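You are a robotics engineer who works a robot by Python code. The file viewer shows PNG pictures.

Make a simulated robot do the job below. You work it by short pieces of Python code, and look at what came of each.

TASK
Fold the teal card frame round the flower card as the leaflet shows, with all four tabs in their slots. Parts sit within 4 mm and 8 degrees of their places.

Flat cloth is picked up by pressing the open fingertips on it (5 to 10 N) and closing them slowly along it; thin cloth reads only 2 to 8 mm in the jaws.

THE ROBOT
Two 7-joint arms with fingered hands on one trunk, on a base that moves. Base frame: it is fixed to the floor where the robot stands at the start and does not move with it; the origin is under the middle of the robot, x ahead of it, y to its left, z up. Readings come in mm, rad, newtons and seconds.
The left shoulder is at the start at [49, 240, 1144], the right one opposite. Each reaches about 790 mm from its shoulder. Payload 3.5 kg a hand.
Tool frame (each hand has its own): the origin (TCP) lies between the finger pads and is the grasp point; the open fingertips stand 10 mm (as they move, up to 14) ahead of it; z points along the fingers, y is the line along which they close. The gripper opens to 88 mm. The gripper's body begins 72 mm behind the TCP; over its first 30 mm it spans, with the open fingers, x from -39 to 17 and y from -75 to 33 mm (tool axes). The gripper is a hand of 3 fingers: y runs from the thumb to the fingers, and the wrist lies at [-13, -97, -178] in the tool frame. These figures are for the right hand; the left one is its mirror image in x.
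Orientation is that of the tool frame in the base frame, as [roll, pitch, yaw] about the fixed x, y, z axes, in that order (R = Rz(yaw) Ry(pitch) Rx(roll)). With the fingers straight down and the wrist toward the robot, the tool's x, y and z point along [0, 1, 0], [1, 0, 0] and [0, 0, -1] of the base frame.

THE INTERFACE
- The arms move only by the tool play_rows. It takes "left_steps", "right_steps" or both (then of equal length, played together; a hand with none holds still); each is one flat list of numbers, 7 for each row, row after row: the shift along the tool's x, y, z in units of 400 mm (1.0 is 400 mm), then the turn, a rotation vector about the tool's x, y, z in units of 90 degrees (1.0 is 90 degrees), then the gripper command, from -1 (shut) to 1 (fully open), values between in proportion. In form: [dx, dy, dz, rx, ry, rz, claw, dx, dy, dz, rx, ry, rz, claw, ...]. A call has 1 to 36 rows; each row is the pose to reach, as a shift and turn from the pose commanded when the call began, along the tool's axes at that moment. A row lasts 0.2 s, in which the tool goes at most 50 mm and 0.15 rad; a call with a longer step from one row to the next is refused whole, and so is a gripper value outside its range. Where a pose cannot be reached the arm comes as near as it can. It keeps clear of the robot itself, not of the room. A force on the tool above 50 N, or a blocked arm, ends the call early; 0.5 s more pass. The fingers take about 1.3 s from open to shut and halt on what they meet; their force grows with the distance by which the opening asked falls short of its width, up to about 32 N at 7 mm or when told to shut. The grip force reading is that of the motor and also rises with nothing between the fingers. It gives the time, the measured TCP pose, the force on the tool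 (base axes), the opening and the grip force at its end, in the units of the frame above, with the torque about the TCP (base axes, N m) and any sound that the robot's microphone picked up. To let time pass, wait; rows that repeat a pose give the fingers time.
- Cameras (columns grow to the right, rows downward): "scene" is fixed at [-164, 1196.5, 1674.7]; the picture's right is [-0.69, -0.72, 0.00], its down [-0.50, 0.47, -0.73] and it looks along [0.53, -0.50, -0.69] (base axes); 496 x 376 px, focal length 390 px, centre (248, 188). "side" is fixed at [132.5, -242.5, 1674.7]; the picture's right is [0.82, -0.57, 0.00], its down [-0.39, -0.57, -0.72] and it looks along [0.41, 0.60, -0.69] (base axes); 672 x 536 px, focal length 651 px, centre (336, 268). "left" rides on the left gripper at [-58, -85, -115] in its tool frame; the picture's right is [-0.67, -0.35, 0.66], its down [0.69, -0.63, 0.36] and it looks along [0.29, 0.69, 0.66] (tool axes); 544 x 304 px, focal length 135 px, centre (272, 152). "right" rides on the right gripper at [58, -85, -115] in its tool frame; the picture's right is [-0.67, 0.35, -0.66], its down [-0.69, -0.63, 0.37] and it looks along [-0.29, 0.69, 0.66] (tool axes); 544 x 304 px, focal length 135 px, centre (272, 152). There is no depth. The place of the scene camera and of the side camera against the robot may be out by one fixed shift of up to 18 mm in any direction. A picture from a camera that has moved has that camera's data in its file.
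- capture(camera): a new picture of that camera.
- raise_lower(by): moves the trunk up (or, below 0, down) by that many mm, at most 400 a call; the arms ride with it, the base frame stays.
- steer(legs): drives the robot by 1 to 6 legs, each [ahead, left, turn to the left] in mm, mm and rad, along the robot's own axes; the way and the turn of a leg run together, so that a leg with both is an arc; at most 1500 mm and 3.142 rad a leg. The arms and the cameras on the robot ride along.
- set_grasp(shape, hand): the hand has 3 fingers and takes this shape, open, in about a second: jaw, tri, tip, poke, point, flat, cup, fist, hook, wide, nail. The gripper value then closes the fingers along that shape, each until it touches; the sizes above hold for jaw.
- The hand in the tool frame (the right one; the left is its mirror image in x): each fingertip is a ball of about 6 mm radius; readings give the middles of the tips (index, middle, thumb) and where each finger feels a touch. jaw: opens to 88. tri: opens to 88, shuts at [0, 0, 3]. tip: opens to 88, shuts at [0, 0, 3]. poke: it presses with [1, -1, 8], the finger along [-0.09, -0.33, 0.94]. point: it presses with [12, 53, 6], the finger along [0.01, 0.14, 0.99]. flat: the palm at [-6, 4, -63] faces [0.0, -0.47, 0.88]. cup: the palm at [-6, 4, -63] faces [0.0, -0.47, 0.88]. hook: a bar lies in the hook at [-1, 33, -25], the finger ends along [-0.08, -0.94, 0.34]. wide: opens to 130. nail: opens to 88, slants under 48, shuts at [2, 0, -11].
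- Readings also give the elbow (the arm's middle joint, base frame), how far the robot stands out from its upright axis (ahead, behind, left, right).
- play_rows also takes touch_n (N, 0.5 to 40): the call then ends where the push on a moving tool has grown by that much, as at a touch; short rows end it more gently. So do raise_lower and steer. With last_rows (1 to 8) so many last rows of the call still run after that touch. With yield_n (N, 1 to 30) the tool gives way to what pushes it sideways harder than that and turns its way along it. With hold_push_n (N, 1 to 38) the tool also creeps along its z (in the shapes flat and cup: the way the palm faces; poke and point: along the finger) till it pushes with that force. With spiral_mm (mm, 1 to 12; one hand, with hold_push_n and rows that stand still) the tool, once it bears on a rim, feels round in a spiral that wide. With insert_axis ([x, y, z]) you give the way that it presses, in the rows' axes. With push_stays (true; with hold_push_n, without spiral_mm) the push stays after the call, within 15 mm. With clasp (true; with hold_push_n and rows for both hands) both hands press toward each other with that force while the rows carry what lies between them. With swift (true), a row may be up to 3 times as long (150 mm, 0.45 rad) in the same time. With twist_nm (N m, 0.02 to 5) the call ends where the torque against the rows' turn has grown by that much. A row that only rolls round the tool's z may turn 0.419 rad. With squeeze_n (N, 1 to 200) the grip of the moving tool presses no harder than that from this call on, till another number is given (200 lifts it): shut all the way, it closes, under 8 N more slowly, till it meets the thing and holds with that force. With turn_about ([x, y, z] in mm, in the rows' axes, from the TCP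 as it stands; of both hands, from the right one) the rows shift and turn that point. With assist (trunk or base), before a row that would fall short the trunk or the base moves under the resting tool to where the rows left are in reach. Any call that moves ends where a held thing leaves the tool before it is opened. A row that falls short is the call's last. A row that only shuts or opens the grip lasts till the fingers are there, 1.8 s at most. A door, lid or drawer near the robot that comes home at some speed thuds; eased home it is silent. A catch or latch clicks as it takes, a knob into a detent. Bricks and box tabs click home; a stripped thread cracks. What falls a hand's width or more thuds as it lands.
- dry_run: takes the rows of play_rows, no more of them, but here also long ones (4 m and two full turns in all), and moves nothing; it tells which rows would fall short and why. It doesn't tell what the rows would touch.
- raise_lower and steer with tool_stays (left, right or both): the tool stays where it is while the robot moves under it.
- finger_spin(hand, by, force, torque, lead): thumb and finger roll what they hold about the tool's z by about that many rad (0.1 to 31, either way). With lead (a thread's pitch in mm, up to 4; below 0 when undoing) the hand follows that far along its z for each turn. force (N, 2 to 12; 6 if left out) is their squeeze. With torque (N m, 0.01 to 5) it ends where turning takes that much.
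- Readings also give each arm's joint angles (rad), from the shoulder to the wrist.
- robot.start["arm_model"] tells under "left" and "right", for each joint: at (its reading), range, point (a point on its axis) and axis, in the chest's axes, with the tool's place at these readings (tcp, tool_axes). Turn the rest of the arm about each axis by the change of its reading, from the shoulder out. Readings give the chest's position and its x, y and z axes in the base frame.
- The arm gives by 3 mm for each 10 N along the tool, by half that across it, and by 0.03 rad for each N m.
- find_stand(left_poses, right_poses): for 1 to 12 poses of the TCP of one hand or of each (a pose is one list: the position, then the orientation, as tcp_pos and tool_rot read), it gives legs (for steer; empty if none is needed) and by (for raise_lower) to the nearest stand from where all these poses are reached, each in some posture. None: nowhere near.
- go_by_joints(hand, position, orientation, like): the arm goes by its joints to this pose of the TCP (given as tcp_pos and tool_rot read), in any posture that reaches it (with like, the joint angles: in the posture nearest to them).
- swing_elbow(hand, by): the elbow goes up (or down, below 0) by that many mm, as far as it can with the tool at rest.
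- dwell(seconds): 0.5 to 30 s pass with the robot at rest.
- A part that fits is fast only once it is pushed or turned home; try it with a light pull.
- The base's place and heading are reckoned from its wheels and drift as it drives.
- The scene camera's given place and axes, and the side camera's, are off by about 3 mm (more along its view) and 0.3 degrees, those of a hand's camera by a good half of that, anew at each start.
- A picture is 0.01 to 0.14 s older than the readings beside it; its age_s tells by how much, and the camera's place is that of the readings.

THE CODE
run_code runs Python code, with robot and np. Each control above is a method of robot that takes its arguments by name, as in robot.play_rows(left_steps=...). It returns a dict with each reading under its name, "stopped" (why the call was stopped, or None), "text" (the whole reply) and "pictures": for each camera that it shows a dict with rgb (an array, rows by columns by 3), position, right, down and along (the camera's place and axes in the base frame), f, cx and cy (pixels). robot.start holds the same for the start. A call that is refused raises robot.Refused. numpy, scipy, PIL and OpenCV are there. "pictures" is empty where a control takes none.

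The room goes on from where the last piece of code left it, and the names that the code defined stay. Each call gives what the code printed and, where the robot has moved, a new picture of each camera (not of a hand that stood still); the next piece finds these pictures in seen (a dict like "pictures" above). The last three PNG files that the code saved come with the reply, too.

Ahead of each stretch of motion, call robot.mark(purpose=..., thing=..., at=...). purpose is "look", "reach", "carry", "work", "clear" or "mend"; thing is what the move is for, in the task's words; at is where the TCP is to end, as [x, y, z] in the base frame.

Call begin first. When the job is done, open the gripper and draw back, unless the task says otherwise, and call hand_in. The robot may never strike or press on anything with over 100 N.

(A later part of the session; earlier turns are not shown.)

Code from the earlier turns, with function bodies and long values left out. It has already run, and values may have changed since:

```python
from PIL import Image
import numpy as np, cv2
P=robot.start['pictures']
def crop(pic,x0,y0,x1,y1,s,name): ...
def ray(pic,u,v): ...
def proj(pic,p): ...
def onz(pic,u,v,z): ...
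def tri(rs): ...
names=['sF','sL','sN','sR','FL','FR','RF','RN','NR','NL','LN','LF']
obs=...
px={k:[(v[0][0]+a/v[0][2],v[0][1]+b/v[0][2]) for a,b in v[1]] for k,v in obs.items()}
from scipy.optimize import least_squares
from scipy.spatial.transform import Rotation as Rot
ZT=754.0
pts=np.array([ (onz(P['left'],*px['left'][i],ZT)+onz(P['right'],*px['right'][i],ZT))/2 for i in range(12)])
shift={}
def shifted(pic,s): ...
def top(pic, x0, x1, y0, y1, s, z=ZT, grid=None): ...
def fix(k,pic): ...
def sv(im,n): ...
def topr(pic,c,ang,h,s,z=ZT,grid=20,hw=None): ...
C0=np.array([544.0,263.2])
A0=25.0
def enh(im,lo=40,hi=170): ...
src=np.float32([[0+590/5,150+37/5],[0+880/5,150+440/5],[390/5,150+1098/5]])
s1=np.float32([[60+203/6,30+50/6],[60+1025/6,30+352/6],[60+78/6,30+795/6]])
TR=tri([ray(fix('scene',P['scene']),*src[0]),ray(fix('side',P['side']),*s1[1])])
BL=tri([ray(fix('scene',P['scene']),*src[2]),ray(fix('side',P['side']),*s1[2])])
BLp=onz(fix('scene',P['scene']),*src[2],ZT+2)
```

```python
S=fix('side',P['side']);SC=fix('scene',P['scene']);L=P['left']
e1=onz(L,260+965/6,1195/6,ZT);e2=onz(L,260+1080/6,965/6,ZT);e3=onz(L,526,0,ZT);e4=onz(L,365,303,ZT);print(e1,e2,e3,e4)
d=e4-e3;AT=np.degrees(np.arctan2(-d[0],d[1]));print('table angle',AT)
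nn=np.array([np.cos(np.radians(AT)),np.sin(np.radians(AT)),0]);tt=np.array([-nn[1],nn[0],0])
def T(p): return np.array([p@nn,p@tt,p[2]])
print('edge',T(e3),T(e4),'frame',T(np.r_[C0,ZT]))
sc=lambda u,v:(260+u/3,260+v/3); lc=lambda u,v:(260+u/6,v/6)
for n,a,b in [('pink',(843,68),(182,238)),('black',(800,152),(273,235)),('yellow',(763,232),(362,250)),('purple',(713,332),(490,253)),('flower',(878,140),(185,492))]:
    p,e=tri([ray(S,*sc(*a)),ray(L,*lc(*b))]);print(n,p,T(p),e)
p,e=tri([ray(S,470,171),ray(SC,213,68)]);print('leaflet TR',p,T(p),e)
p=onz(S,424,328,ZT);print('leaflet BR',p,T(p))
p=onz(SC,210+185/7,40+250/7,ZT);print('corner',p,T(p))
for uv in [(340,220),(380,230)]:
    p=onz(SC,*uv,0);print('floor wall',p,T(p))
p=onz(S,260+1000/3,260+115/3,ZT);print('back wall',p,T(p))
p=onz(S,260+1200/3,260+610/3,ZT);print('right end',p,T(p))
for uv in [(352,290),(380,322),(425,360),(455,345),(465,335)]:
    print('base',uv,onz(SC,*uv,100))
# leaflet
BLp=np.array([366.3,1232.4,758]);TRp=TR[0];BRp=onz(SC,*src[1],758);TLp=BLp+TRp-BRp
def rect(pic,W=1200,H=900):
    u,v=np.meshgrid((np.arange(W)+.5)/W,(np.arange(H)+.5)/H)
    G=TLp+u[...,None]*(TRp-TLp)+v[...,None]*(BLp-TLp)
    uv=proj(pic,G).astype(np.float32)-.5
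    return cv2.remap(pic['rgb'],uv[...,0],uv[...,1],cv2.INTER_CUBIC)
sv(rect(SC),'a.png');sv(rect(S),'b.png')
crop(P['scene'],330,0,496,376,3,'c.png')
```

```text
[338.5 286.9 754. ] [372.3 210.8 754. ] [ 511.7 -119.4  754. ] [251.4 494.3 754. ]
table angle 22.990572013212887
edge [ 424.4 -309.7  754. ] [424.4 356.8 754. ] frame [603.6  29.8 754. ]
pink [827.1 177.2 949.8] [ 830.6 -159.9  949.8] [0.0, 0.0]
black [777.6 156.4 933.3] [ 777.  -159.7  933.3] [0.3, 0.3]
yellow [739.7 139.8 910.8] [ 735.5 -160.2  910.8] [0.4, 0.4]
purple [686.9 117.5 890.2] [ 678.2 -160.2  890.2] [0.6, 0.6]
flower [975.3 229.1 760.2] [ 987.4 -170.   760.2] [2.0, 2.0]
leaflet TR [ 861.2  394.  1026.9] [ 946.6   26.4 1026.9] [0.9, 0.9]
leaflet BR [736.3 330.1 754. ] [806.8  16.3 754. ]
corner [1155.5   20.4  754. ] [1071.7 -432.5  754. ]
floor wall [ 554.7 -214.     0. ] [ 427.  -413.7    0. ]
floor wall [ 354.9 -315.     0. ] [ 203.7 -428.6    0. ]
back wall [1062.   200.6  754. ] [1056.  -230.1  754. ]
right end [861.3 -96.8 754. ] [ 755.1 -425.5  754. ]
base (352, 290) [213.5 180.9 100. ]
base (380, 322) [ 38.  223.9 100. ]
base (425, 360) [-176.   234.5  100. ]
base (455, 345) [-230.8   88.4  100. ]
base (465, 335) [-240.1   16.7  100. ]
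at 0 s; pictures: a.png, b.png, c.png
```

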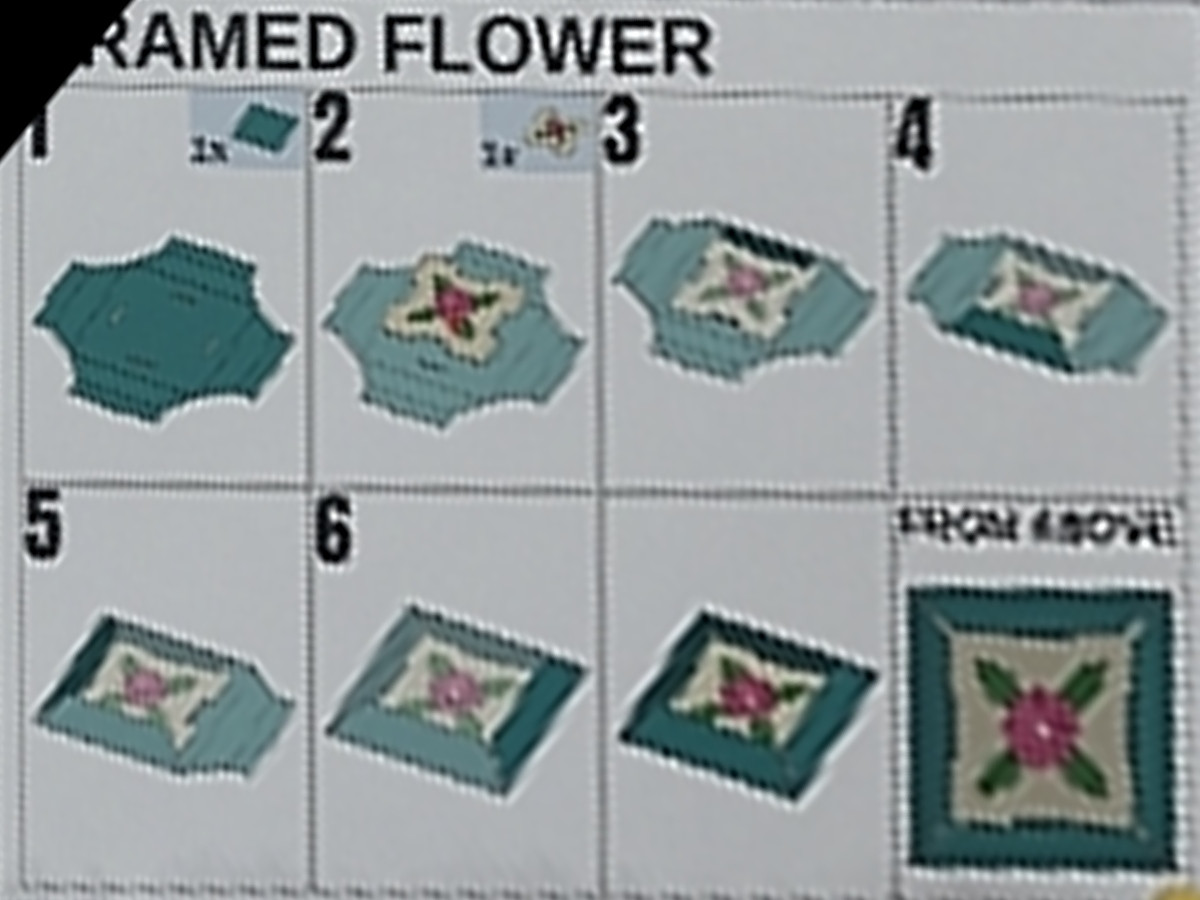

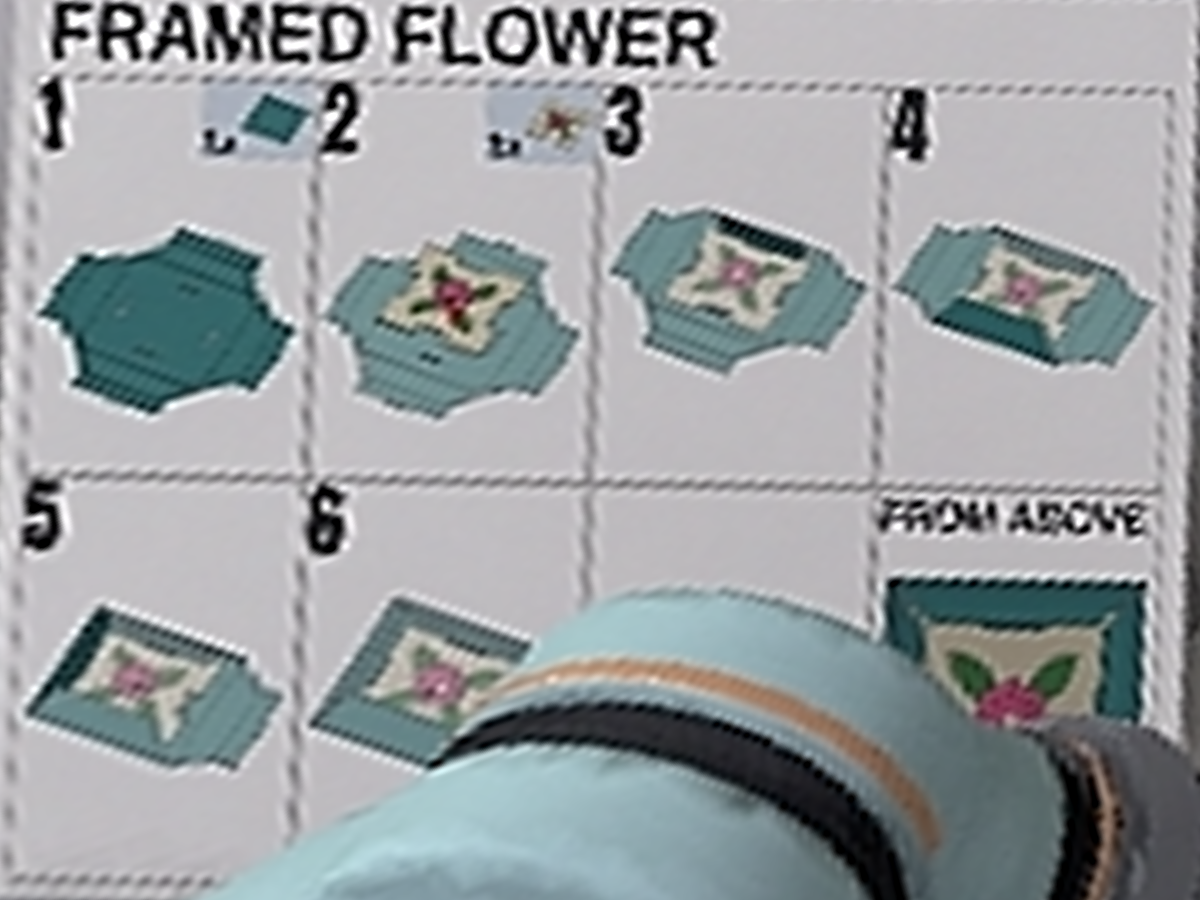

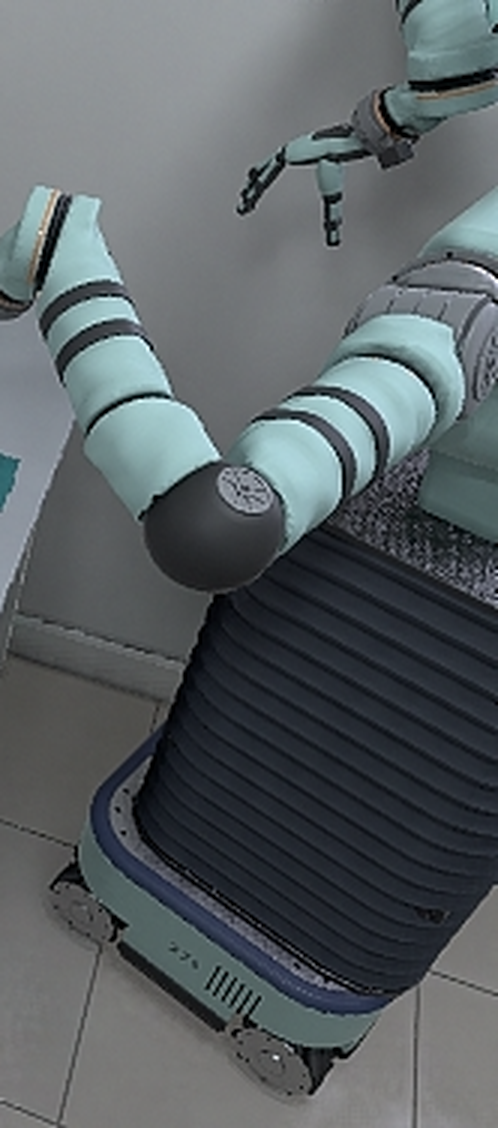

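```python
def ony(pic,u,v,y):
    o,d=ray(pic,u,v); return o+d*(y-o[1])/d[1]
for W in (170,200):
    for uv in [(330+135/3,815/3),(330+215/3,590/3),(330+330/3,520/3),(330+385/3,995/3),(495,200)]:
        print(W,np.round(uv),ony(SC,*uv,W))
def W3(n,t,z): return nn*n+tt*t+np.array([0,0,z])
RT=np.stack([nn,tt,[0,0,1]],1)
def Rdown(yaw):  # yaw of tool y (thumb->fingers) in table frame, deg
    y=np.array([np.cos(np.radians(yaw)),np.sin(np.radians(yaw)),0]);z=np.array([0,0,-1.]);return RT@np.stack([np.cross(y,z),y,z],1)
def rl(R,ax,deg): return R@Rot.from_euler(ax,deg,degrees=True).as_matrix()
def rpy(R): return Rot.from_matrix(R).as_euler('xyz').tolist()
def pose(p,R): return [float(v) for v in p]+rpy(R)
for tilt in (0,15,30,45):
    R=rl(Rdown(-90),'y',tilt)
    r=robot.find_stand(right_poses=[pose(W3(985,-167,765),R)])
    print(tilt,T(R[:,2]*100),r['text'] if isinstance(r,dict) else r)
for tilt in (0,15,30):
    R=rl(Rdown(0),'x',-tilt)
    r=robot.find_stand(right_poses=[pose(W3(985,-167,765),R)])
    print('x',tilt,T(R[:,2]*100),r['text'] if isinstance(r,dict) else r)
    r=robot.find_stand(left_poses=[pose(W3(985,-167,765),R)])
    print('xl',tilt,r['text'] if isinstance(r,dict) else r)
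```

```text
170 [375. 272.] [150.3 170.  301.3]
170 [402. 197.] [157.8 170.  735.5]
170 [440. 173.] [ 76.4 170.  893. ]
170 [458. 332.] [-207.9  170.   296.5]
170 [495 200] [-84.7 170.  896.2]
200 [375. 272.] [141.2 200.  341.1]
200 [402. 197.] [148.4 200.  762.7]
200 [440. 173.] [ 69.4 200.  915.7]
200 [458. 332.] [-206.6  200.   336.5]
200 [495 200] [-87.  200.  918.7]
0 [   0.    0. -100.] legs: [[225.0, 150.0, 0.0], [0.0, 0.0, 1.571]]
by: -100.0
15 [ 25.9   0.  -96.6] legs: [[225.0, 75.0, 0.0], [0.0, 0.0, 1.047]]
by: -100.0
30 [ 50.    0.  -86.6] legs: [[225.0, 75.0, 0.0], [0.0, 0.0, 0.524]]
by: -200.0
45 [ 70.7   0.  -70.7] legs: [[150.0, 150.0, 0.0], [0.0, 0.0, 0.524]]
by: -200.0
x 0 [   0.    0. -100.] legs: [[225.0, 75.0, 0.0], [0.0, 0.0, 0.524]]
by: -200.0
xl 0 legs: [[225.0, 0.0, 0.0], [0.0, 0.0, -0.524]]
by: -100.0
x 15 [ 25.9  -0.  -96.6] legs: [[225.0, 75.0, 0.0], [0.0, 0.0, 0.262]]
by: -200.0
xl 15 legs: [[225.0, 0.0, 0.0]]
by: -200.0
x 30 [ 50.   -0.  -86.6] legs: [[225.0, 75.0, 0.0], [0.0, 0.0, 0.262]]
by: -200.0
xl 30 legs: [[225.0, 0.0, 0.0]]
by: -200.0
at 0 s; pictures: scene, side
```

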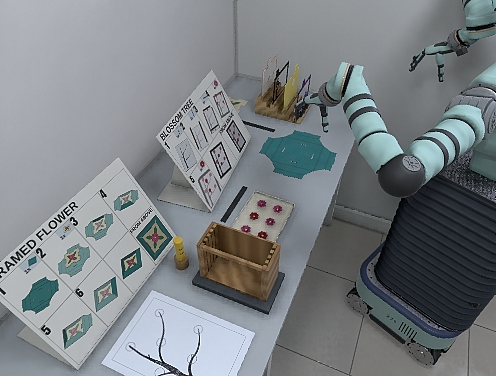

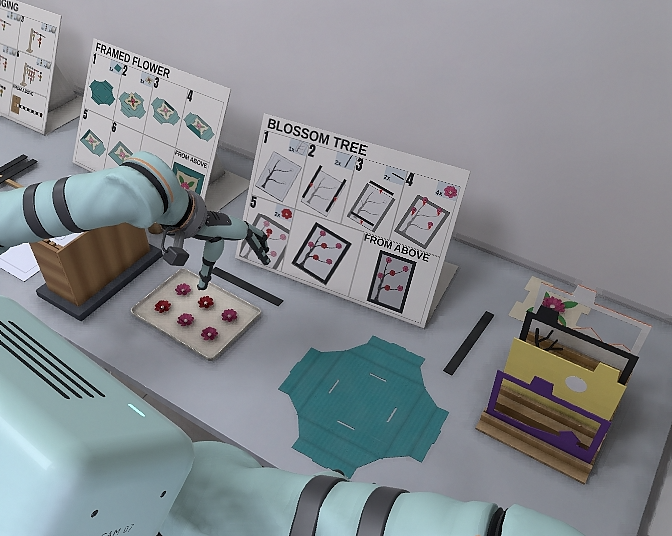

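```python
AM=robot.start['arm_model']
def fk(side,q):
    m=AM[side];pts=np.array(m['point'],float);ax=np.array(m['axis'],float);ax/=np.linalg.norm(ax,axis=1)[:,None]
    R=np.eye(3);t=np.zeros(3);out=[];axs=[]
    for i in range(7):
        out.append(R@pts[i]+t);axs.append(R@ax[i])
        Ri=Rot.from_rotvec(ax[i]*(q[i]-m['at'][i])).as_matrix()
        t=R@(pts[i]-Ri@pts[i])+t;R=R@Ri
    return R@np.array(m['tcp'])+t, R@np.array(m['tool_axes']).T, np.array(out),np.array(axs)
for s in ('left','right'):
    p,R,J,A=fk(s,np.zeros(7));print(s,p);print(np.round(R,2).tolist());print(J);print(np.round(A,2).tolist())
    p,R,J,A=fk(s,AM[s]['at']);print('joints in tool',(J-p)@R, np.round(A@R,2).tolist())
Rf=np.stack([[0,1,0],[0,0,1],[1,0,0]],1).astype(float); Rf=rl(Rf,'x',28.6)
print(Rf@np.array([-13,-97,-178]))
import time
for z in (850,950,1050,1150):
    row=[]
    for x in (760,790,820,850,880,910,940):
        r=robot.find_stand(right_poses=[pose([x,-240,z],Rf)])
        row.append((x,r['legs'],r['by']))
    print(z,row)
```

```text
left [   9.4  227.2 -786. ]
[[-0.0, 0.8, -0.6], [1.0, 0.0, 0.0], [0.0, -0.6, -0.8]]
[[  37.4  171.2    1.2]
 [  37.4  238.7    1.3]
 [  37.6  238.8  -89. ]
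 [  66.9  239.1 -299.7]
 [  38.1  239.2 -391.2]
 [  38.5  239.5 -585.6]
 [  38.7  239.6 -640.6]]
[[0.0, -0.95, -0.3], [1.0, 0.0, 0.0], [-0.0, -0.0, 1.0], [0.0, -1.0, -0.0], [-0.0, -0.0, 1.0], [-0.0, -0.87, 0.5], [-0.0, -0.0, 1.0]]
joints in tool [[-226.2 -347.5 -111.4]
 [-158.8 -350.5 -112. ]
 [ -68.9 -356.2 -107.1]
 [ 143.3 -341.8 -103.5]
 [ 118.1 -253.  -129.6]
 [  12.7  -96.9 -177.8]
 [  12.6  -63.8 -133.9]] [[-0.96, -0.04, 0.29], [0.05, 0.96, 0.28], [-1.0, 0.06, -0.05], [-0.04, 0.27, 0.96], [0.54, -0.8, 0.25], [-0.43, -0.9, 0.05], [-0.0, -0.6, -0.8]]
right [   9.6 -228.4 -786.8]
[[-0.0, 0.8, -0.6], [1.0, 0.0, 0.0], [0.0, -0.6, -0.8]]
[[  37.5 -174.8    0.7]
 [  37.5 -242.1    0.6]
 [  37.7 -242.   -89.7]
 [  67.  -241.7 -300.5]
 [  38.4 -241.6 -392. ]
 [  38.9 -241.3 -586.4]
 [  39.  -241.3 -641.4]]
[[-0.0, -0.96, 0.29], [-1.0, -0.0, -0.0], [0.0, 0.0, -1.0], [0.0, -1.0, -0.0], [0.0, 0.0, -1.0], [0.0, -0.87, -0.5], [0.0, 0.0, -1.0]]
joints in tool [[-160.2 -226.3  -58.7]
 [-218.2 -206.   -86.1]
 [-236.4 -130.6 -132.3]
 [-250.7   49.2 -245.4]
 [-162.2   14.6 -232.9]
 [ -12.7  -96.8 -177.9]
 [ -12.7  -63.7 -133.9]] [[-0.96, 0.04, -0.29], [-0.24, 0.46, 0.85], [-0.2, 0.84, -0.51], [-0.09, -0.54, -0.84], [0.77, -0.57, 0.28], [0.02, -0.39, 0.92], [-0.0, 0.6, 0.8]]
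[-202.7  -13.     0. ]
850 [(760, [], -200.0), (790, [], -200.0), (820, [], -200.0), (850, [], -200.0), (880, [[75.0, 0.0, 0.0]], -200.0), (910, [[75.0, 0.0, 0.0]], -200.0), (940, [[150.0, 0.0, 0.0]], -200.0)]
950 [(760, [], -100.0), (790, [], -200.0), (820, [], -200.0), (850, [[75.0, 0.0, 0.0]], -100.0), (880, [[75.0, 0.0, 0.0]], -200.0), (910, [[75.0, 0.0, 0.0]], -200.0), (940, [[150.0, 0.0, 0.0]], -200.0)]
1050 [(760, [], -100.0), (790, [], -100.0), (820, [], -200.0), (850, [[75.0, 0.0, 0.0]], -100.0), (880, [[150.0, 0.0, 0.0]], 0.0), (910, [[150.0, 0.0, 0.0]], -100.0), (940, [[150.0, 0.0, 0.0]], -100.0)]
1150 [(760, [], -100.0), (790, [[75.0, 0.0, 0.0]], 0.0), (820, [[75.0, 0.0, 0.0]], 0.0), (850, [[75.0, 0.0, 0.0]], -100.0), (880, [[150.0, 0.0, 0.0]], 0.0), (910, [[150.0, 0.0, 0.0]], -100.0), (940, [[225.0, 0.0, 0.0]], 0.0)]
at 0 s; pictures: scene, side
```

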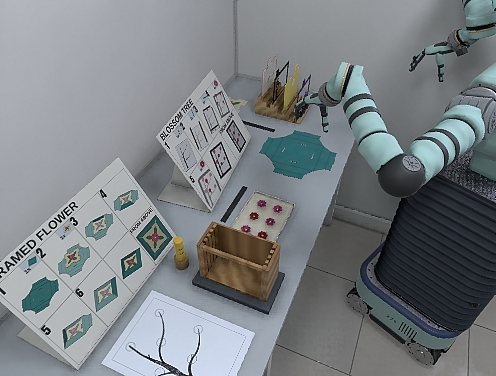

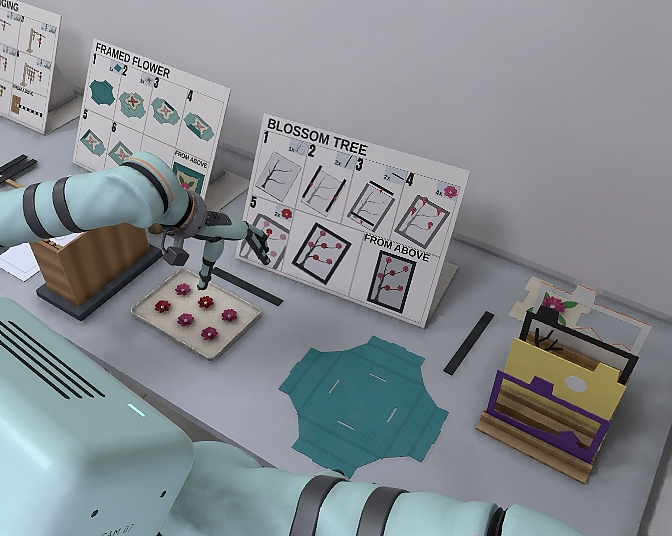

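```python
def maxx(z,ok):
    lo,hi=500,950
    for _ in range(7):
        m=(lo+hi)/2
        r=robot.find_stand(right_poses=[pose([m,-240,z],Rf)])
        if ok(r): lo=m
        else: hi=m
    return lo
for nm,ok,zs in [(0,lambda r:r['legs']==[] and r['by']==0,(950,1140,1300)),(-100,lambda r:r['legs']==[] and r['by'] in (0,-100),(850,1040)),(-200,lambda r:r['legs']==[] and r['by'] in (0,-100,-200),(650,750,850,950,1050))]:
    print(nm,[(z,round(maxx(z,ok)-202.7)) for z in zs])
r=robot.dry_run(right_steps=[0.0,1.5,0.5,0,0,0,1]);print(r['text'])
```

```text
0 [(950, 491), (1140, 547), (1300, 533)]
-100 [(850, 547), (1040, 589)]
-200 [(650, 568), (750, 621), (850, 645), (950, 645), (1050, 628)]
right hand would fall short: row 1 (row 1: the arm is stretched; short by 168.0 mm and 0.0 rad; no clear posture reaches the last pose from here; it does with the base 200.0 mm ahead and 0.0 to the left and the trunk moved by -150.0; with assist the robot looks for a place from which the rows are in reach)
right fingertips at the last pose, as now bent (base frame): [[928.0, -7.0, 882.0], [929.0, -21.0, 881.0], [829.0, -12.0, 883.0]]
at 0 s; pictures: scene, side
```

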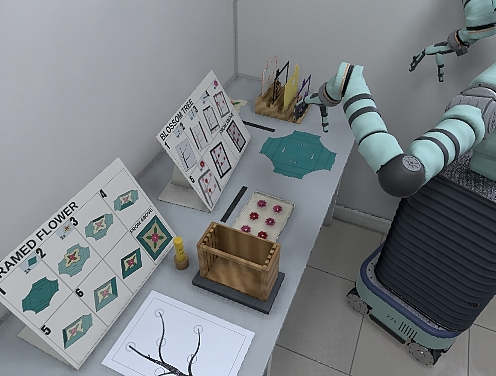

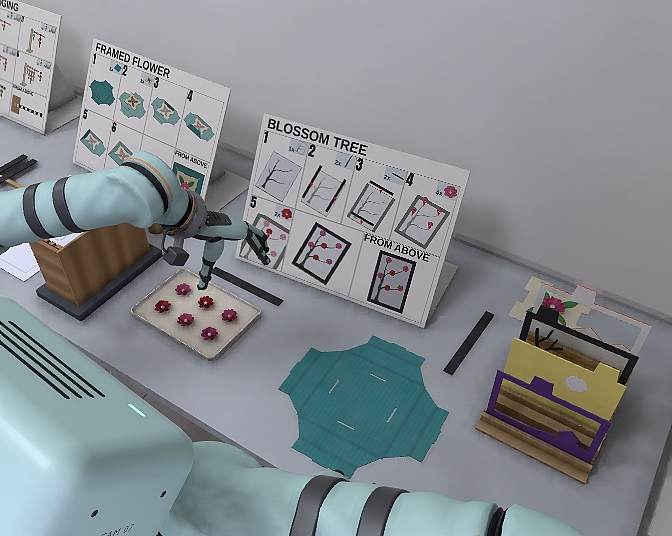

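```python
Rr=P['right']
for uv in [(0,230),(65,214),(130,228),(190,262),(213,290)]:
    print(uv,[onz(Rr,*uv,z) for z in (880,920,1000,1100)])
for uv in [(97,217),(118,211),(170,238),(177,255)]:
    print('base',uv,[onz(Rr,*uv,z) for z in (200,300)])
for uv in [(478,218),(500,207),(540,192),(478,240),(520,280)]:
    print('baseL',uv,[onz(L,*uv,z) for z in (200,300)])
crop(Rr,0,150,300,304,4,'a.png');crop(P['scene'],350,80,496,376,4,'b.png')
```

```text
(0, 230) [array([142.4, 142.6, 880. ]), array([149.2, 130.5, 920. ]), array([ 162.8,  106.2, 1000. ]), array([ 179.9,   75.9, 1100. ])]
(65, 214) [array([173.9, 119.7, 880. ]), array([176.8, 110.4, 920. ]), array([ 182.5,   91.9, 1000. ]), array([ 189.7,   68.8, 1100. ])]
(130, 228) [array([190.9,  52.4, 880. ]), array([191.7,  51.6, 920. ]), array([ 193.1,   50. , 1000. ]), array([ 194.9,   48. , 1100. ])]
(190, 262) [array([189.3, -57. , 880. ]), array([190.2, -44. , 920. ]), array([ 192.1,  -18.2, 1000. ]), array([ 194.4,   14.1, 1100. ])]
(213, 290) [array([ 171.9, -121.5,  880. ]), array([ 175.1, -100.5,  920. ]), array([ 181.3,  -58.4, 1000. ]), array([ 189. ,   -5.8, 1100. ])]
base (97, 217) [array([159.9, 194.2, 200. ]), array([163.6, 179.4, 300. ])]
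base (118, 211) [array([209.5, 158.5, 200. ]), array([208.2, 147.3, 300. ])]
base (170, 238) [array([ 217.4, -110.5,  200. ]), array([215.3, -94.8, 300. ])]
base (177, 255) [array([ 173.6, -195.3,  200. ]), array([ 175.9, -171.2,  300. ])]
baseL (478, 218) [array([240.1, 135.9, 200. ]), array([248. , 157.7, 300. ])]
baseL (500, 207) [array([240.2,  62.7, 200. ]), array([248.1,  92.3, 300. ])]
baseL (540, 192) [array([230.2, -42. , 200. ]), array([239.2,  -1.3, 300. ])]
baseL (478, 240) [array([191.5, 198. , 200. ]), array([204.6, 213.2, 300. ])]
baseL (520, 280) [array([ 82.7, 216.2, 200. ]), array([107.3, 229.6, 300. ])]
at 0 s; pictures: a.png, b.png
```

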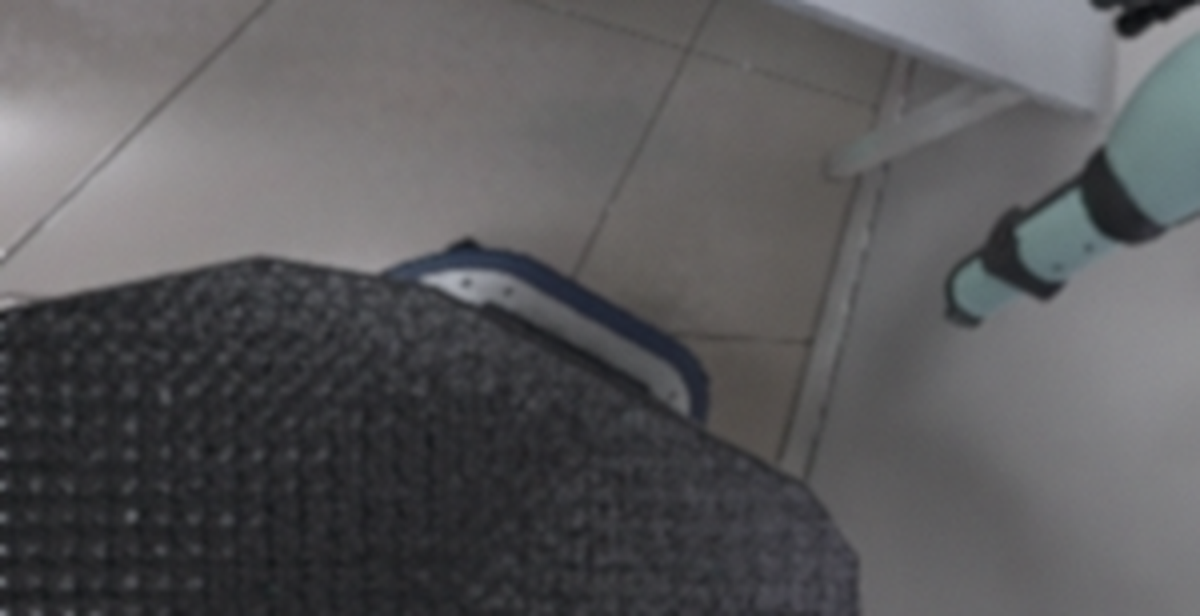

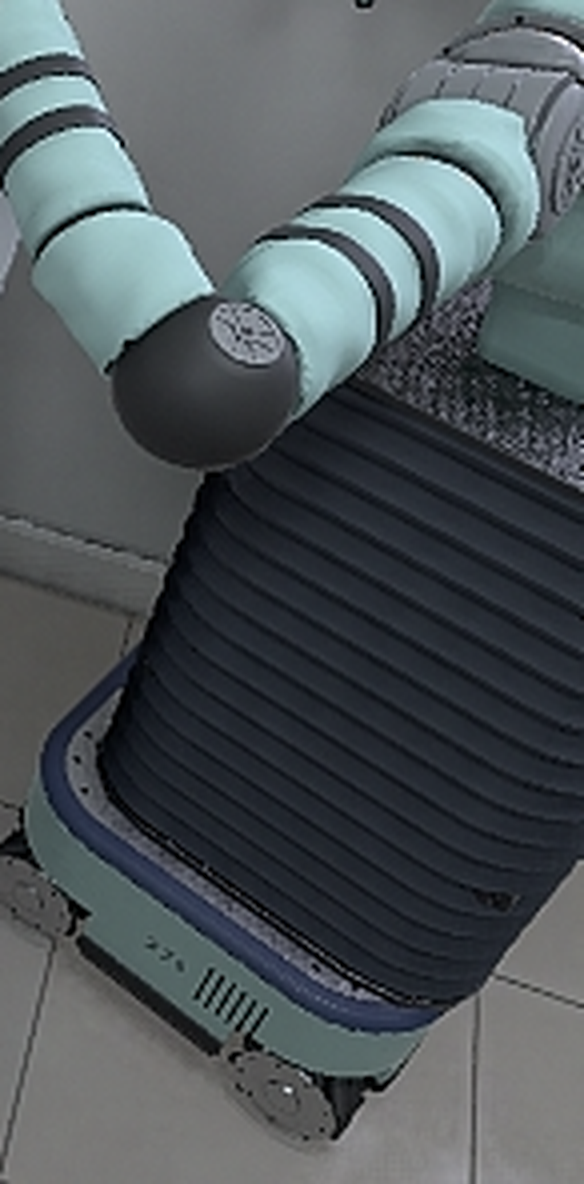

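```python
st=dict(robot.start)
def upd(r,show=True):
    global st
    for k,v in r.items():
        if k not in('pictures',): st[k]=v
    if show: print(r['text'])
    return r
def leg_to(n,t,hd):
    x,y,h=st['robot x, y, heading']; p=W3(n,t,0); th=np.radians(AT+hd)-h
    d=np.array([p[0]-x,p[1]-y]); a=-h-th/2
    d=np.array([[np.cos(a),-np.sin(a)],[np.sin(a),np.cos(a)]])@d
    k=1 if abs(th)<1e-6 else (th/2)/np.sin(th/2)
    return [float(d[0]*k),float(d[1]*k),float(th)]
lg=leg_to(182,62,50);print(lg)
robot.mark(purpose='reach',thing='flower card',at=W3(987,-167,1000).tolist())
r=upd(robot.steer(legs=[lg]))
```

```text
[205.81255085303928, 15.76887279662522, 1.275925804544591]
clock: 3.5
left_tcp_pos: [-133.6, 619.5, 1030.5]
left_tool_rot: [-3.14, 0.002, 2.871]
left_contact_force: [-0.1, 0.2, 0.4]
left_ft_torque: [0.02, 0.01, 0.03]
left_gripper_width: 87.5
left_grasp_force: 0.1
left_shape: jaw
left_fingertips: [[-4.5, 49.3, 2.2], [8.9, 50.3, 2.6], [0.0, -50.4, 0.6]]
left_joint angles: [-0.152, 1.504, 0.562, 2.222, 1.784, -1.525, 1.049]
left_elbow: [-366.3, 324.3, 1133.4]
right_tcp_pos: [228.8, 393.2, 1083.4]
right_tool_rot: [-3.139, 0.001, 2.871]
right_contact_force: [0.2, 0.5, -0.5]
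right_ft_torque: [0.0, -0.01, 0.02]
right_gripper_width: 87.4
right_grasp_force: 0.1
right_shape: jaw
right_fingertips: [[5.3, 48.5, 2.2], [-8.2, 50.0, 2.6], [-0.1, -50.6, 1.5]]
right_joint angles: [2.187, 0.688, -1.227, 2.464, -2.281, 2.087, -1.595]
right_elbow: [486.7, 370.5, 1331.4]
trunk travel left (down, up): [-225.0, 230.0]
robot x, y, heading: [144.3, 126.1, 1.305]
stands out: [466.0, 263.0, 610.0, 331.0]
chest position: [146.3, 141.0, 1147.6]
chest axes: [[0.2633, 0.9541, -0.1426], [-0.964, 0.2658, -0.0015], [0.0365, 0.1379, 0.9898]]
at 3 s; pictures: scene, right, left, side
```

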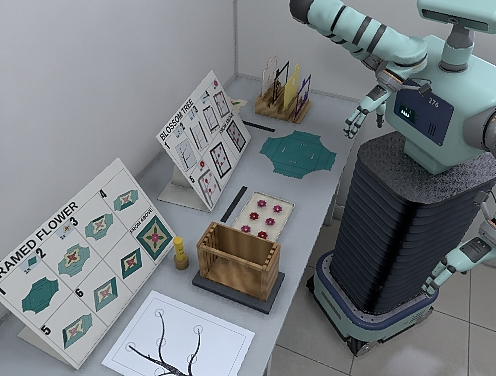

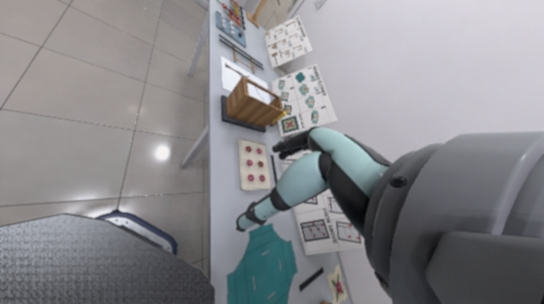

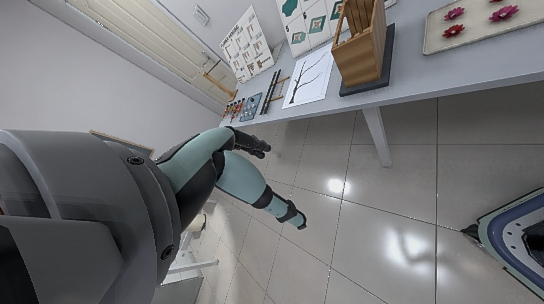

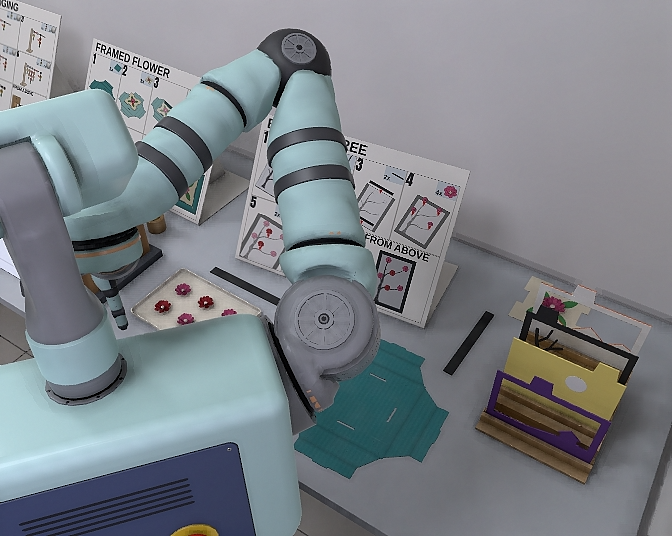

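```python
def chest(): 
    A=np.array(st['chest axes'],float); 
    # columns are the axes?
    return np.array(st['chest position'],float),A
cp,CA=chest()
for M in (CA,CA.T):
    p,R,J,A=fk('right',st['right_joint angles']);print(cp+M@p, st['right_tcp_pos'])
```

```text
[ 206.5 -122.7 1131.1] [228.8, 393.2, 1083.4]
[ 230.8  390.7 1084.9] [228.8, 393.2, 1083.4]
at 3 s; pictures: none, as the robot has not moved
```

```python
def chest():
    A=np.array(st['chest axes'],float).T; U,_,V=np.linalg.svd(A); return np.array(st['chest position'],float),U@V
def fkw(side,q,ch=None):
    cp,CA=ch or chest(); p,R,J,A=fk(side,q); return cp+CA@p, CA@R, cp+J@CA.T, A@CA.T
def ik(side,p,R,q0,ch=None,elbow=None,w=0.02,it=60):
    lim=np.array(AM[side]['range']);q=np.clip(np.array(q0,float),lim[:,0]+.03,lim[:,1]-.03)
    for _ in range(it):
        pp,RR,J,A=fkw(side,q,ch)
        e=np.r_[p-pp,200*Rot.from_matrix(R@RR.T).as_rotvec()]
        if np.linalg.norm(e)<0.05 and elbow is None: break
        Jm=np.vstack([np.cross(A,pp-J).T,200*A.T])
        dq=Jm.T@np.linalg.solve(Jm@Jm.T+25*np.eye(6),e)
        if elbow is not None and _<it-10:
            N=np.eye(7)-np.linalg.pinv(Jm)@Jm
            Je=np.zeros((3,7));Je[:,:3]=np.cross(A[:3],J[3]-J[:3]).T
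            dq+=N@(Je.T@(elbow-J[3]))*1e-5
        m=np.abs(dq).max()
        if m>.3:dq*=.3/m
        q=np.clip(q+dq,lim[:,0]+.03,lim[:,1]-.03)
    pp,RR,J,A=fkw(side,q,ch)
    return q,np.linalg.norm(np.r_[p-pp,200*Rot.from_matrix(R@RR.T).as_rotvec()])
def margin(side,q):
    lim=np.array(AM[side]['range']);return float(np.minimum(q-lim[:,0],lim[:,1]-q).min())
def sols(side,p,R,ch=None,N=40,seed=0):
    rng=np.random.default_rng(seed);lim=np.array(AM[side]['range']);out=[]
    for i in range(N):
        q,e=ik(side,p,R,rng.uniform(lim[:,0],lim[:,1]),ch)
        if e<1: out.append(q)
    return out
def segd(p,a,b):
    u=np.clip((p-a)@(b-a)/((b-a)@(b-a)),0,1);return np.linalg.norm(p-a-u[:,None]*(b-a),axis=1)
def lin(a,b,n=12): return np.linspace(np.array(a,float),np.array(b,float),n)
ob=[]
for n_,z_ in ((830,950),(777,933),(735,911),(678,890)):
    ob+= [lin(W3(n_,-160,z_),W3(n_,-340,z_)),lin(W3(n_,-160,z_),W3(n_,-160,760)),lin(W3(n_,-200,z_+22),W3(n_,-300,z_+22),5)]
ob+=[lin(W3(807,16,754),W3(947,26,1027)),lin(W3(947,26,1027),W3(947,440,1027),20),lin(W3(807,16,754),W3(807,440,754),20),lin(W3(877,21,890),W3(877,440,890),20),lin(W3(960,30,754),W3(947,26,1027))]
OB=np.vstack(ob)
def clear(side,q,ch=None):
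    p,R,J,A=fkw(side,q,ch);sx=1 if side=='right' else -1
    cam=p+R@np.array([58*sx,-85,-115])
    return [round(float(v)) for v in (segd(OB,J[1],J[3]).min()-60,segd(OB,J[3],J[5]).min()-50,segd(OB,J[5],p+R@np.array([-10*sx,-20,-80])).min()-45,np.linalg.norm(OB-cam,axis=1).min()-20)]
np.set_printoptions(precision=2)
print('shoulder',T(fkw('right',st['right_joint angles'])[2][1]))
for beta in (55,65):
    R=Rdown(-beta);p=W3(985,-167,764)
    ss=sols('right',p,R)
    for q in sorted(ss,key=lambda q:q[2])[::2]:
        print(beta,q,round(margin('right',q),2),T(fkw('right',q)[2][3]).round(),clear('right',q))
```

```text
shoulder [ 407.96  -26.93 1170.57]
55 [ 1.27  1.35 -2.54  0.9  -1.38  0.64 -1.5 ] 0.03 [ 711.  -76. 1139.] [171, 39, 66, 77]
55 [ 1.21  1.39 -2.37  0.91  1.98 -0.7   2.02] 0.19 [ 709.  -89. 1137.] [164, 36, 65, 77]
55 [ 0.93  1.47 -1.8   0.92  1.71 -0.9   2.09] 0.77 [ 699. -124. 1124.] [141, 26, 65, 77]
55 [ 0.66  1.47 -1.31  0.92 -2.15  1.04 -1.6 ] 0.71 [ 690. -146. 1107.] [124, 18, 65, 77]
55 [ 0.27  0.95  0.36  0.9   0.63 -1.56  1.77] 0.86 [ 639. -146.  979.] [35, -2, 65, 77]
55 [ 0.3   0.88  0.48  0.9   0.52 -1.57  1.71] 0.87 [ 636. -134.  968.] [33, 0, 65, 77]
55 [ 0.38  0.77  0.73  0.91  0.26 -1.56  1.55] 0.87 [ 632. -105.  952.] [34, 11, 65, 77]
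55 [ 0.46  0.7   0.91  0.91  0.07 -1.52  1.43] 0.88 [632. -82. 945.] [46, 20, 65, 77]
55 [ 0.53  0.65  1.06  0.92  2.2   1.47 -2.66] 0.34 [634. -62. 944.] [60, 25, 65, 77]
55 [ 0.87  0.58  1.7   0.92 -0.81 -1.13  0.92] 0.87 [656.  14. 977.] [136, 44, 65, 77]
55 [ 0.97  0.61  1.88  0.92 -1.02 -1.01  0.84] 0.69 [665.  28. 996.] [156, 47, 65, 77]
55 [ 1.27  0.82  2.54  0.91 -1.98 -0.56  0.8 ] 0.03 [ 698.   31. 1076.] [184, 50, 66, 77]
55 [ 1.27  0.82  2.54  0.9   0.88  0.56 -2.63] 0.03 [ 698.   31. 1077.] [184, 50, 65, 77]
65 [ 1.22  1.3  -2.5   0.79 -1.28  0.81 -1.54] 0.06 [ 711.  -68. 1124.] [162, 50, 66, 85]
65 [ 0.93  1.41 -1.78  0.8   1.85 -1.04  2.17] 0.77 [ 702. -110. 1111.] [135, 36, 66, 85]
65 [ 0.71  1.4  -1.33  0.8   1.65 -1.18  2.19] 0.77 [ 693. -129. 1095.] [118, 27, 66, 85]
65 [ 0.38  1.24 -0.44  0.78 -2.77  1.46 -1.84] 0.09 [ 672. -149. 1045.] [78, 10, 66, 85]
65 [ 0.37  0.93  0.38  0.78  0.57 -1.64  1.91] 0.75 [ 651. -122.  983.] [44, 12, 66, 85]
65 [ 0.45  0.81  0.69  0.79  0.24 -1.63  1.75] 0.75 [646. -94. 966.] [45, 22, 66, 85]
65 [ 0.48  0.77  0.79  0.79  0.13 -1.61  1.7 ] 0.76 [646. -84. 962.] [50, 26, 66, 85]
65 [ 0.71  0.65  1.31  0.8   1.85  1.41 -2.55] 0.45 [652. -26. 965.] [96, 45, 66, 85]
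65 [ 0.88  0.63  1.69  0.8  -0.93 -1.21  1.22] 0.77 [664.   7. 988.] [134, 43, 66, 85]
65 [ 1.03  0.68  2.01  0.8  -1.35 -1.01  1.14] 0.56 [ 677.   24. 1017.] [160, 40, 66, 85]
65 [ 1.22  0.82  2.5   0.79  0.68  0.74 -2.34] 0.07 [ 697.   23. 1067.] [180, 40, 66, 85]
65 [ 1.23  0.84  2.54  0.79  0.62  0.73 -2.31] 0.03 [ 699.   21. 1071.] [181, 41, 66, 85]
at 3 s; pictures: none, as the robot has not moved
```

```python
from scipy.spatial.transform import Slerp
def cur(side): return np.array(st[side+'_tcp_pos'],float),Rot.from_euler('xyz',st[side+'_tool_rot']).as_matrix()
G={'left':1.0,'right':1.0}
def gw(w): return float(np.clip(w/44.0-1,-1,1))
def path(side,wps,v=35,w=0.11,ease=True,n=None,start=None):
    """wps: list of (p,R,g); smooth polyline -> list of (p,R,g) rows"""
    p0,R0=start or cur(side); P_=[p0]+[np.array(a[0],float) for a in wps]; Rs=[R0]+[a[1] for a in wps]; gs=[G[side]]
    for a in wps: gs.append(gs[-1] if a[2] is None else a[2])
    d=[max(np.linalg.norm(P_[i+1]-P_[i])/v,Rot.from_matrix(Rs[i].T@Rs[i+1]).magnitude()/w,abs(gs[i+1]-gs[i])/0.3,1e-3) for i in range(len(wps))]
    s=np.r_[0,np.cumsum(d)];N=n or max(1,int(np.ceil(s[-1]))+(2 if ease and s[-1]>2 else 0))
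    sp=np.ones(N)
    if ease and N>4: sp[0]=sp[-1]=.35;sp[1]=sp[-2]=.7
    u=np.minimum(np.cumsum(sp)/sp.sum()*s[-1],s[-1]);sl=Slerp(s,Rot.from_matrix(np.array(Rs)));P_=np.array(P_)
    return [(np.array([np.interp(x,s,P_[:,k]) for k in range(3)]),sl(x).as_matrix(),float(np.interp(x,s,gs))) for x in u]
def enc(side,rows,start=None):
    p0,R0=start or cur(side);out=[]
    for p,R,g in rows:
        out+=(R0.T@(p-p0)/400).tolist()+(Rot.from_matrix(R0.T@R).as_rotvec()/(np.pi/2)).tolist()+[float(np.clip(g,-1,1))]
    return out
def brief(sides):
    for s in sides:
        p,R=cur(s);print(s,'T',T(p).round(1),'F',(RT.T@np.array(st[s+'_contact_force'])).round(1),'w',st[s+'_gripper_width'],'gf',st[s+'_grasp_force'],'elb',T(np.array(st[s+'_elbow'])).round(),'q',st[s+'_joint angles'])
def play(left=None,right=None,show=False,dry=False,**kw):
    a={}
    if left and right:
        m=max(len(left),len(right));left=left+[left[-1]]*(m-len(left));right=right+[right[-1]]*(m-len(right))
    if left:a['left_steps']=enc('left',left)
    if right:a['right_steps']=enc('right',right)
    if dry:
        r=robot.dry_run(**a);print(r['text']);return r
    r=upd(robot.play_rows(**a,**kw),show)
    if left:G['left']=left[-1][2]
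    if right:G['right']=right[-1][2]
    if not show:
        print('t',r['clock'],'stopped:',r['stopped'],[ (k,r[k]) for k in r if 'sound' in k or 'touch' in k or 'mean' in k]);brief([s for s,x in(('left',left),('right',right)) if x])
    return r
Rg=Rdown(-60)
rows=path('right',[(W3(760,-40,1050),Rdown(-30),gw(66)),(W3(900,-140,1020),Rdown(-55),None),(W3(975,-165,975),Rg,None)])
print(len(rows));r=play(right=rows,dry=True)
rows2=rows+[(W3(985,-167,z),Rg,gw(66)) for z in (930,880,830,790,765)]
r=play(right=rows2,dry=True)
```

```text
25
right hand would fall short: row 2, 3, 4, 5, 6, 7, 8, 9, 10, 11, 12, 13, 14, 15, 16, 17, 18, 19, 20, 21, 22, 23, 24, 25 (row 2: joint 4 at its end (1 is at the shoulder); short by 11.0 mm and 0.035 rad; another posture of the arm reaches the last pose; with assist the robot looks for a place from which the rows are in reach)
right fingertips at the last pose, as now bent (base frame): [[1005.0, 203.0, 974.0], [997.0, 191.0, 973.0], [923.0, 258.0, 975.0]]
right hand would fall short: row 2, 3, 4, 5, 6, 7, 8, 9, 10, 11, 12, 13, 14, 15, 16, 17, 18, 19, 20, 21, 22, 23, 24, 25, 26, 27, 28, 29, 30 (row 2: joint 4 at its end (1 is at the shoulder); short by 11.0 mm and 0.035 rad; another posture of the arm reaches the last pose; with assist the robot looks for a place from which the rows are in reach)
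right fingertips at the last pose, as now bent (base frame): [[1015.0, 205.0, 764.0], [1007.0, 193.0, 763.0], [933.0, 260.0, 765.0]]
at 3 s; pictures: scene, side
```

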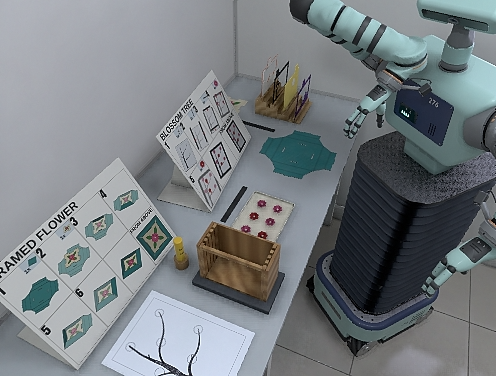

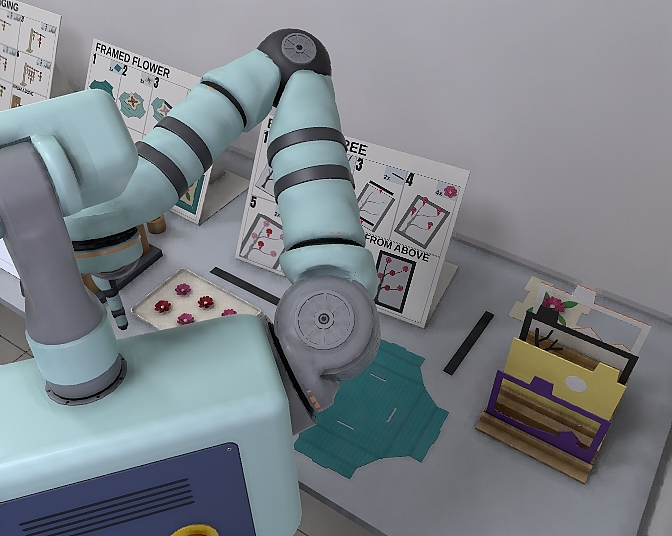

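```python
def spline(side,wps,k=6):
    # round off a polyline (Chaikin), keeps the ends
    p0,R0=cur(side);g=G[side];pts=[(p0,R0,g)]
    for p,R,gg in wps:
        g=g if gg is None else gg;pts.append((np.array(p,float),R,g))
    def mix(a,b,u): return (a[0]*(1-u)+b[0]*u,a[1]@Rot.from_rotvec(u*Rot.from_matrix(a[1].T@b[1]).as_rotvec()).as_matrix(),a[2]*(1-u)+b[2]*u)
    for _ in range(2):
        o=[pts[0]]
        for i in range(len(pts)-1):
            if i>0:o.append(mix(pts[i],pts[i+1],.25))
            if i<len(pts)-2:o.append(mix(pts[i],pts[i+1],.75))
        pts=o+[pts[-1]]
    return pts[1:]
rows=path('right',spline('right',[(W3(560,260,1080),Rdown(22),gw(66)),(W3(740,70,1065),Rdown(-15),None),(W3(905,-130,1040),Rdown(-52),None),(W3(978,-165,985),Rg,None)]),v=40,w=0.12)
print(len(rows));r=play(right=rows,dry=True)
rows2=rows+[(W3(985,-167,z),Rg,gw(66)) for z in (940,900,860,820,790,765)]
r=play(right=rows2,dry=True)
if 'short' not in r['text']:
    r=play(right=rows);print(clear('right',st['right_joint angles']))
```

```text
23
every row is in reach
right fingertips at the last pose, as now bent (base frame): [[1008.0, 204.0, 984.0], [1000.0, 192.0, 983.0], [926.0, 259.0, 985.0]]
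every row is in reach
right fingertips at the last pose, as now bent (base frame): [[1015.0, 205.0, 764.0], [1007.0, 193.0, 763.0], [933.0, 260.0, 765.0]]
t 9.2 stopped: None []
right T [ 979.2 -165.2  986.1] F [-0.3  0.9 -0.3] w 65.4 gf 0.0 elb [ 656. -184. 1236.] q [1.712, 1.899, -2.023, 1.243, -2.248, 1.527, -1.892]
[249, 134, 121, 104]
at 9 s; pictures: scene, right, side
```

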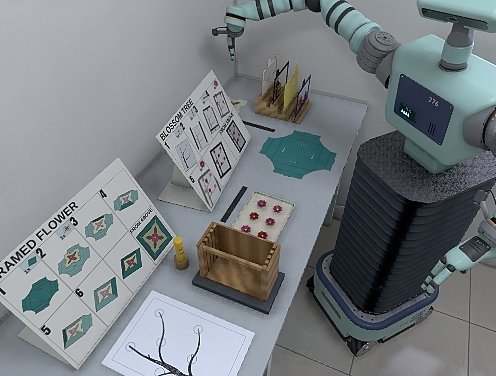

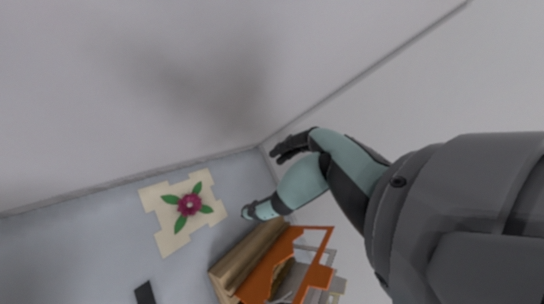

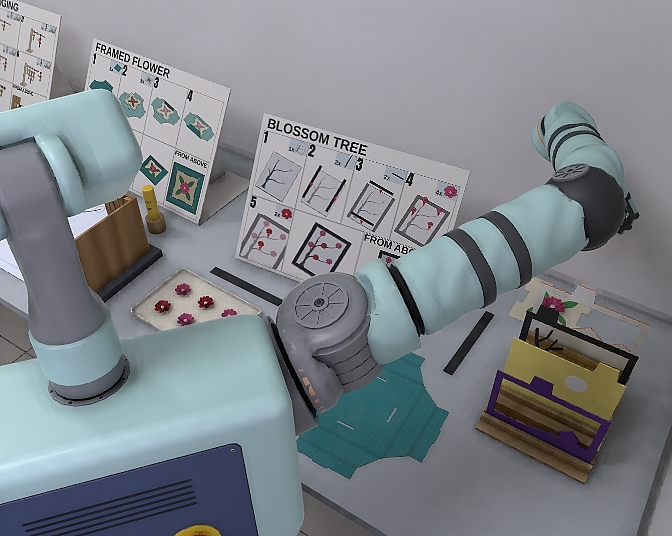

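```python
cc=W3(986,-168,0)[:2]
sv(np.hstack([topr(seen['right'],cc,AT,130,2.6,z=755),topr(fix('side',seen['side']),cc,AT,130,2.6,z=755)]),'a.png')
crop(seen['right'],120,140,350,304,6,'b.png')
print(seen['right']['position'],st['trunk travel left (down, up)'],st['chest position'])
```

```text
[ 933.1  326.6 1101. ] [-225.0, 230.0] [146.2, 138.6, 1149.8]
at 9 s; pictures: a.png, b.png
```

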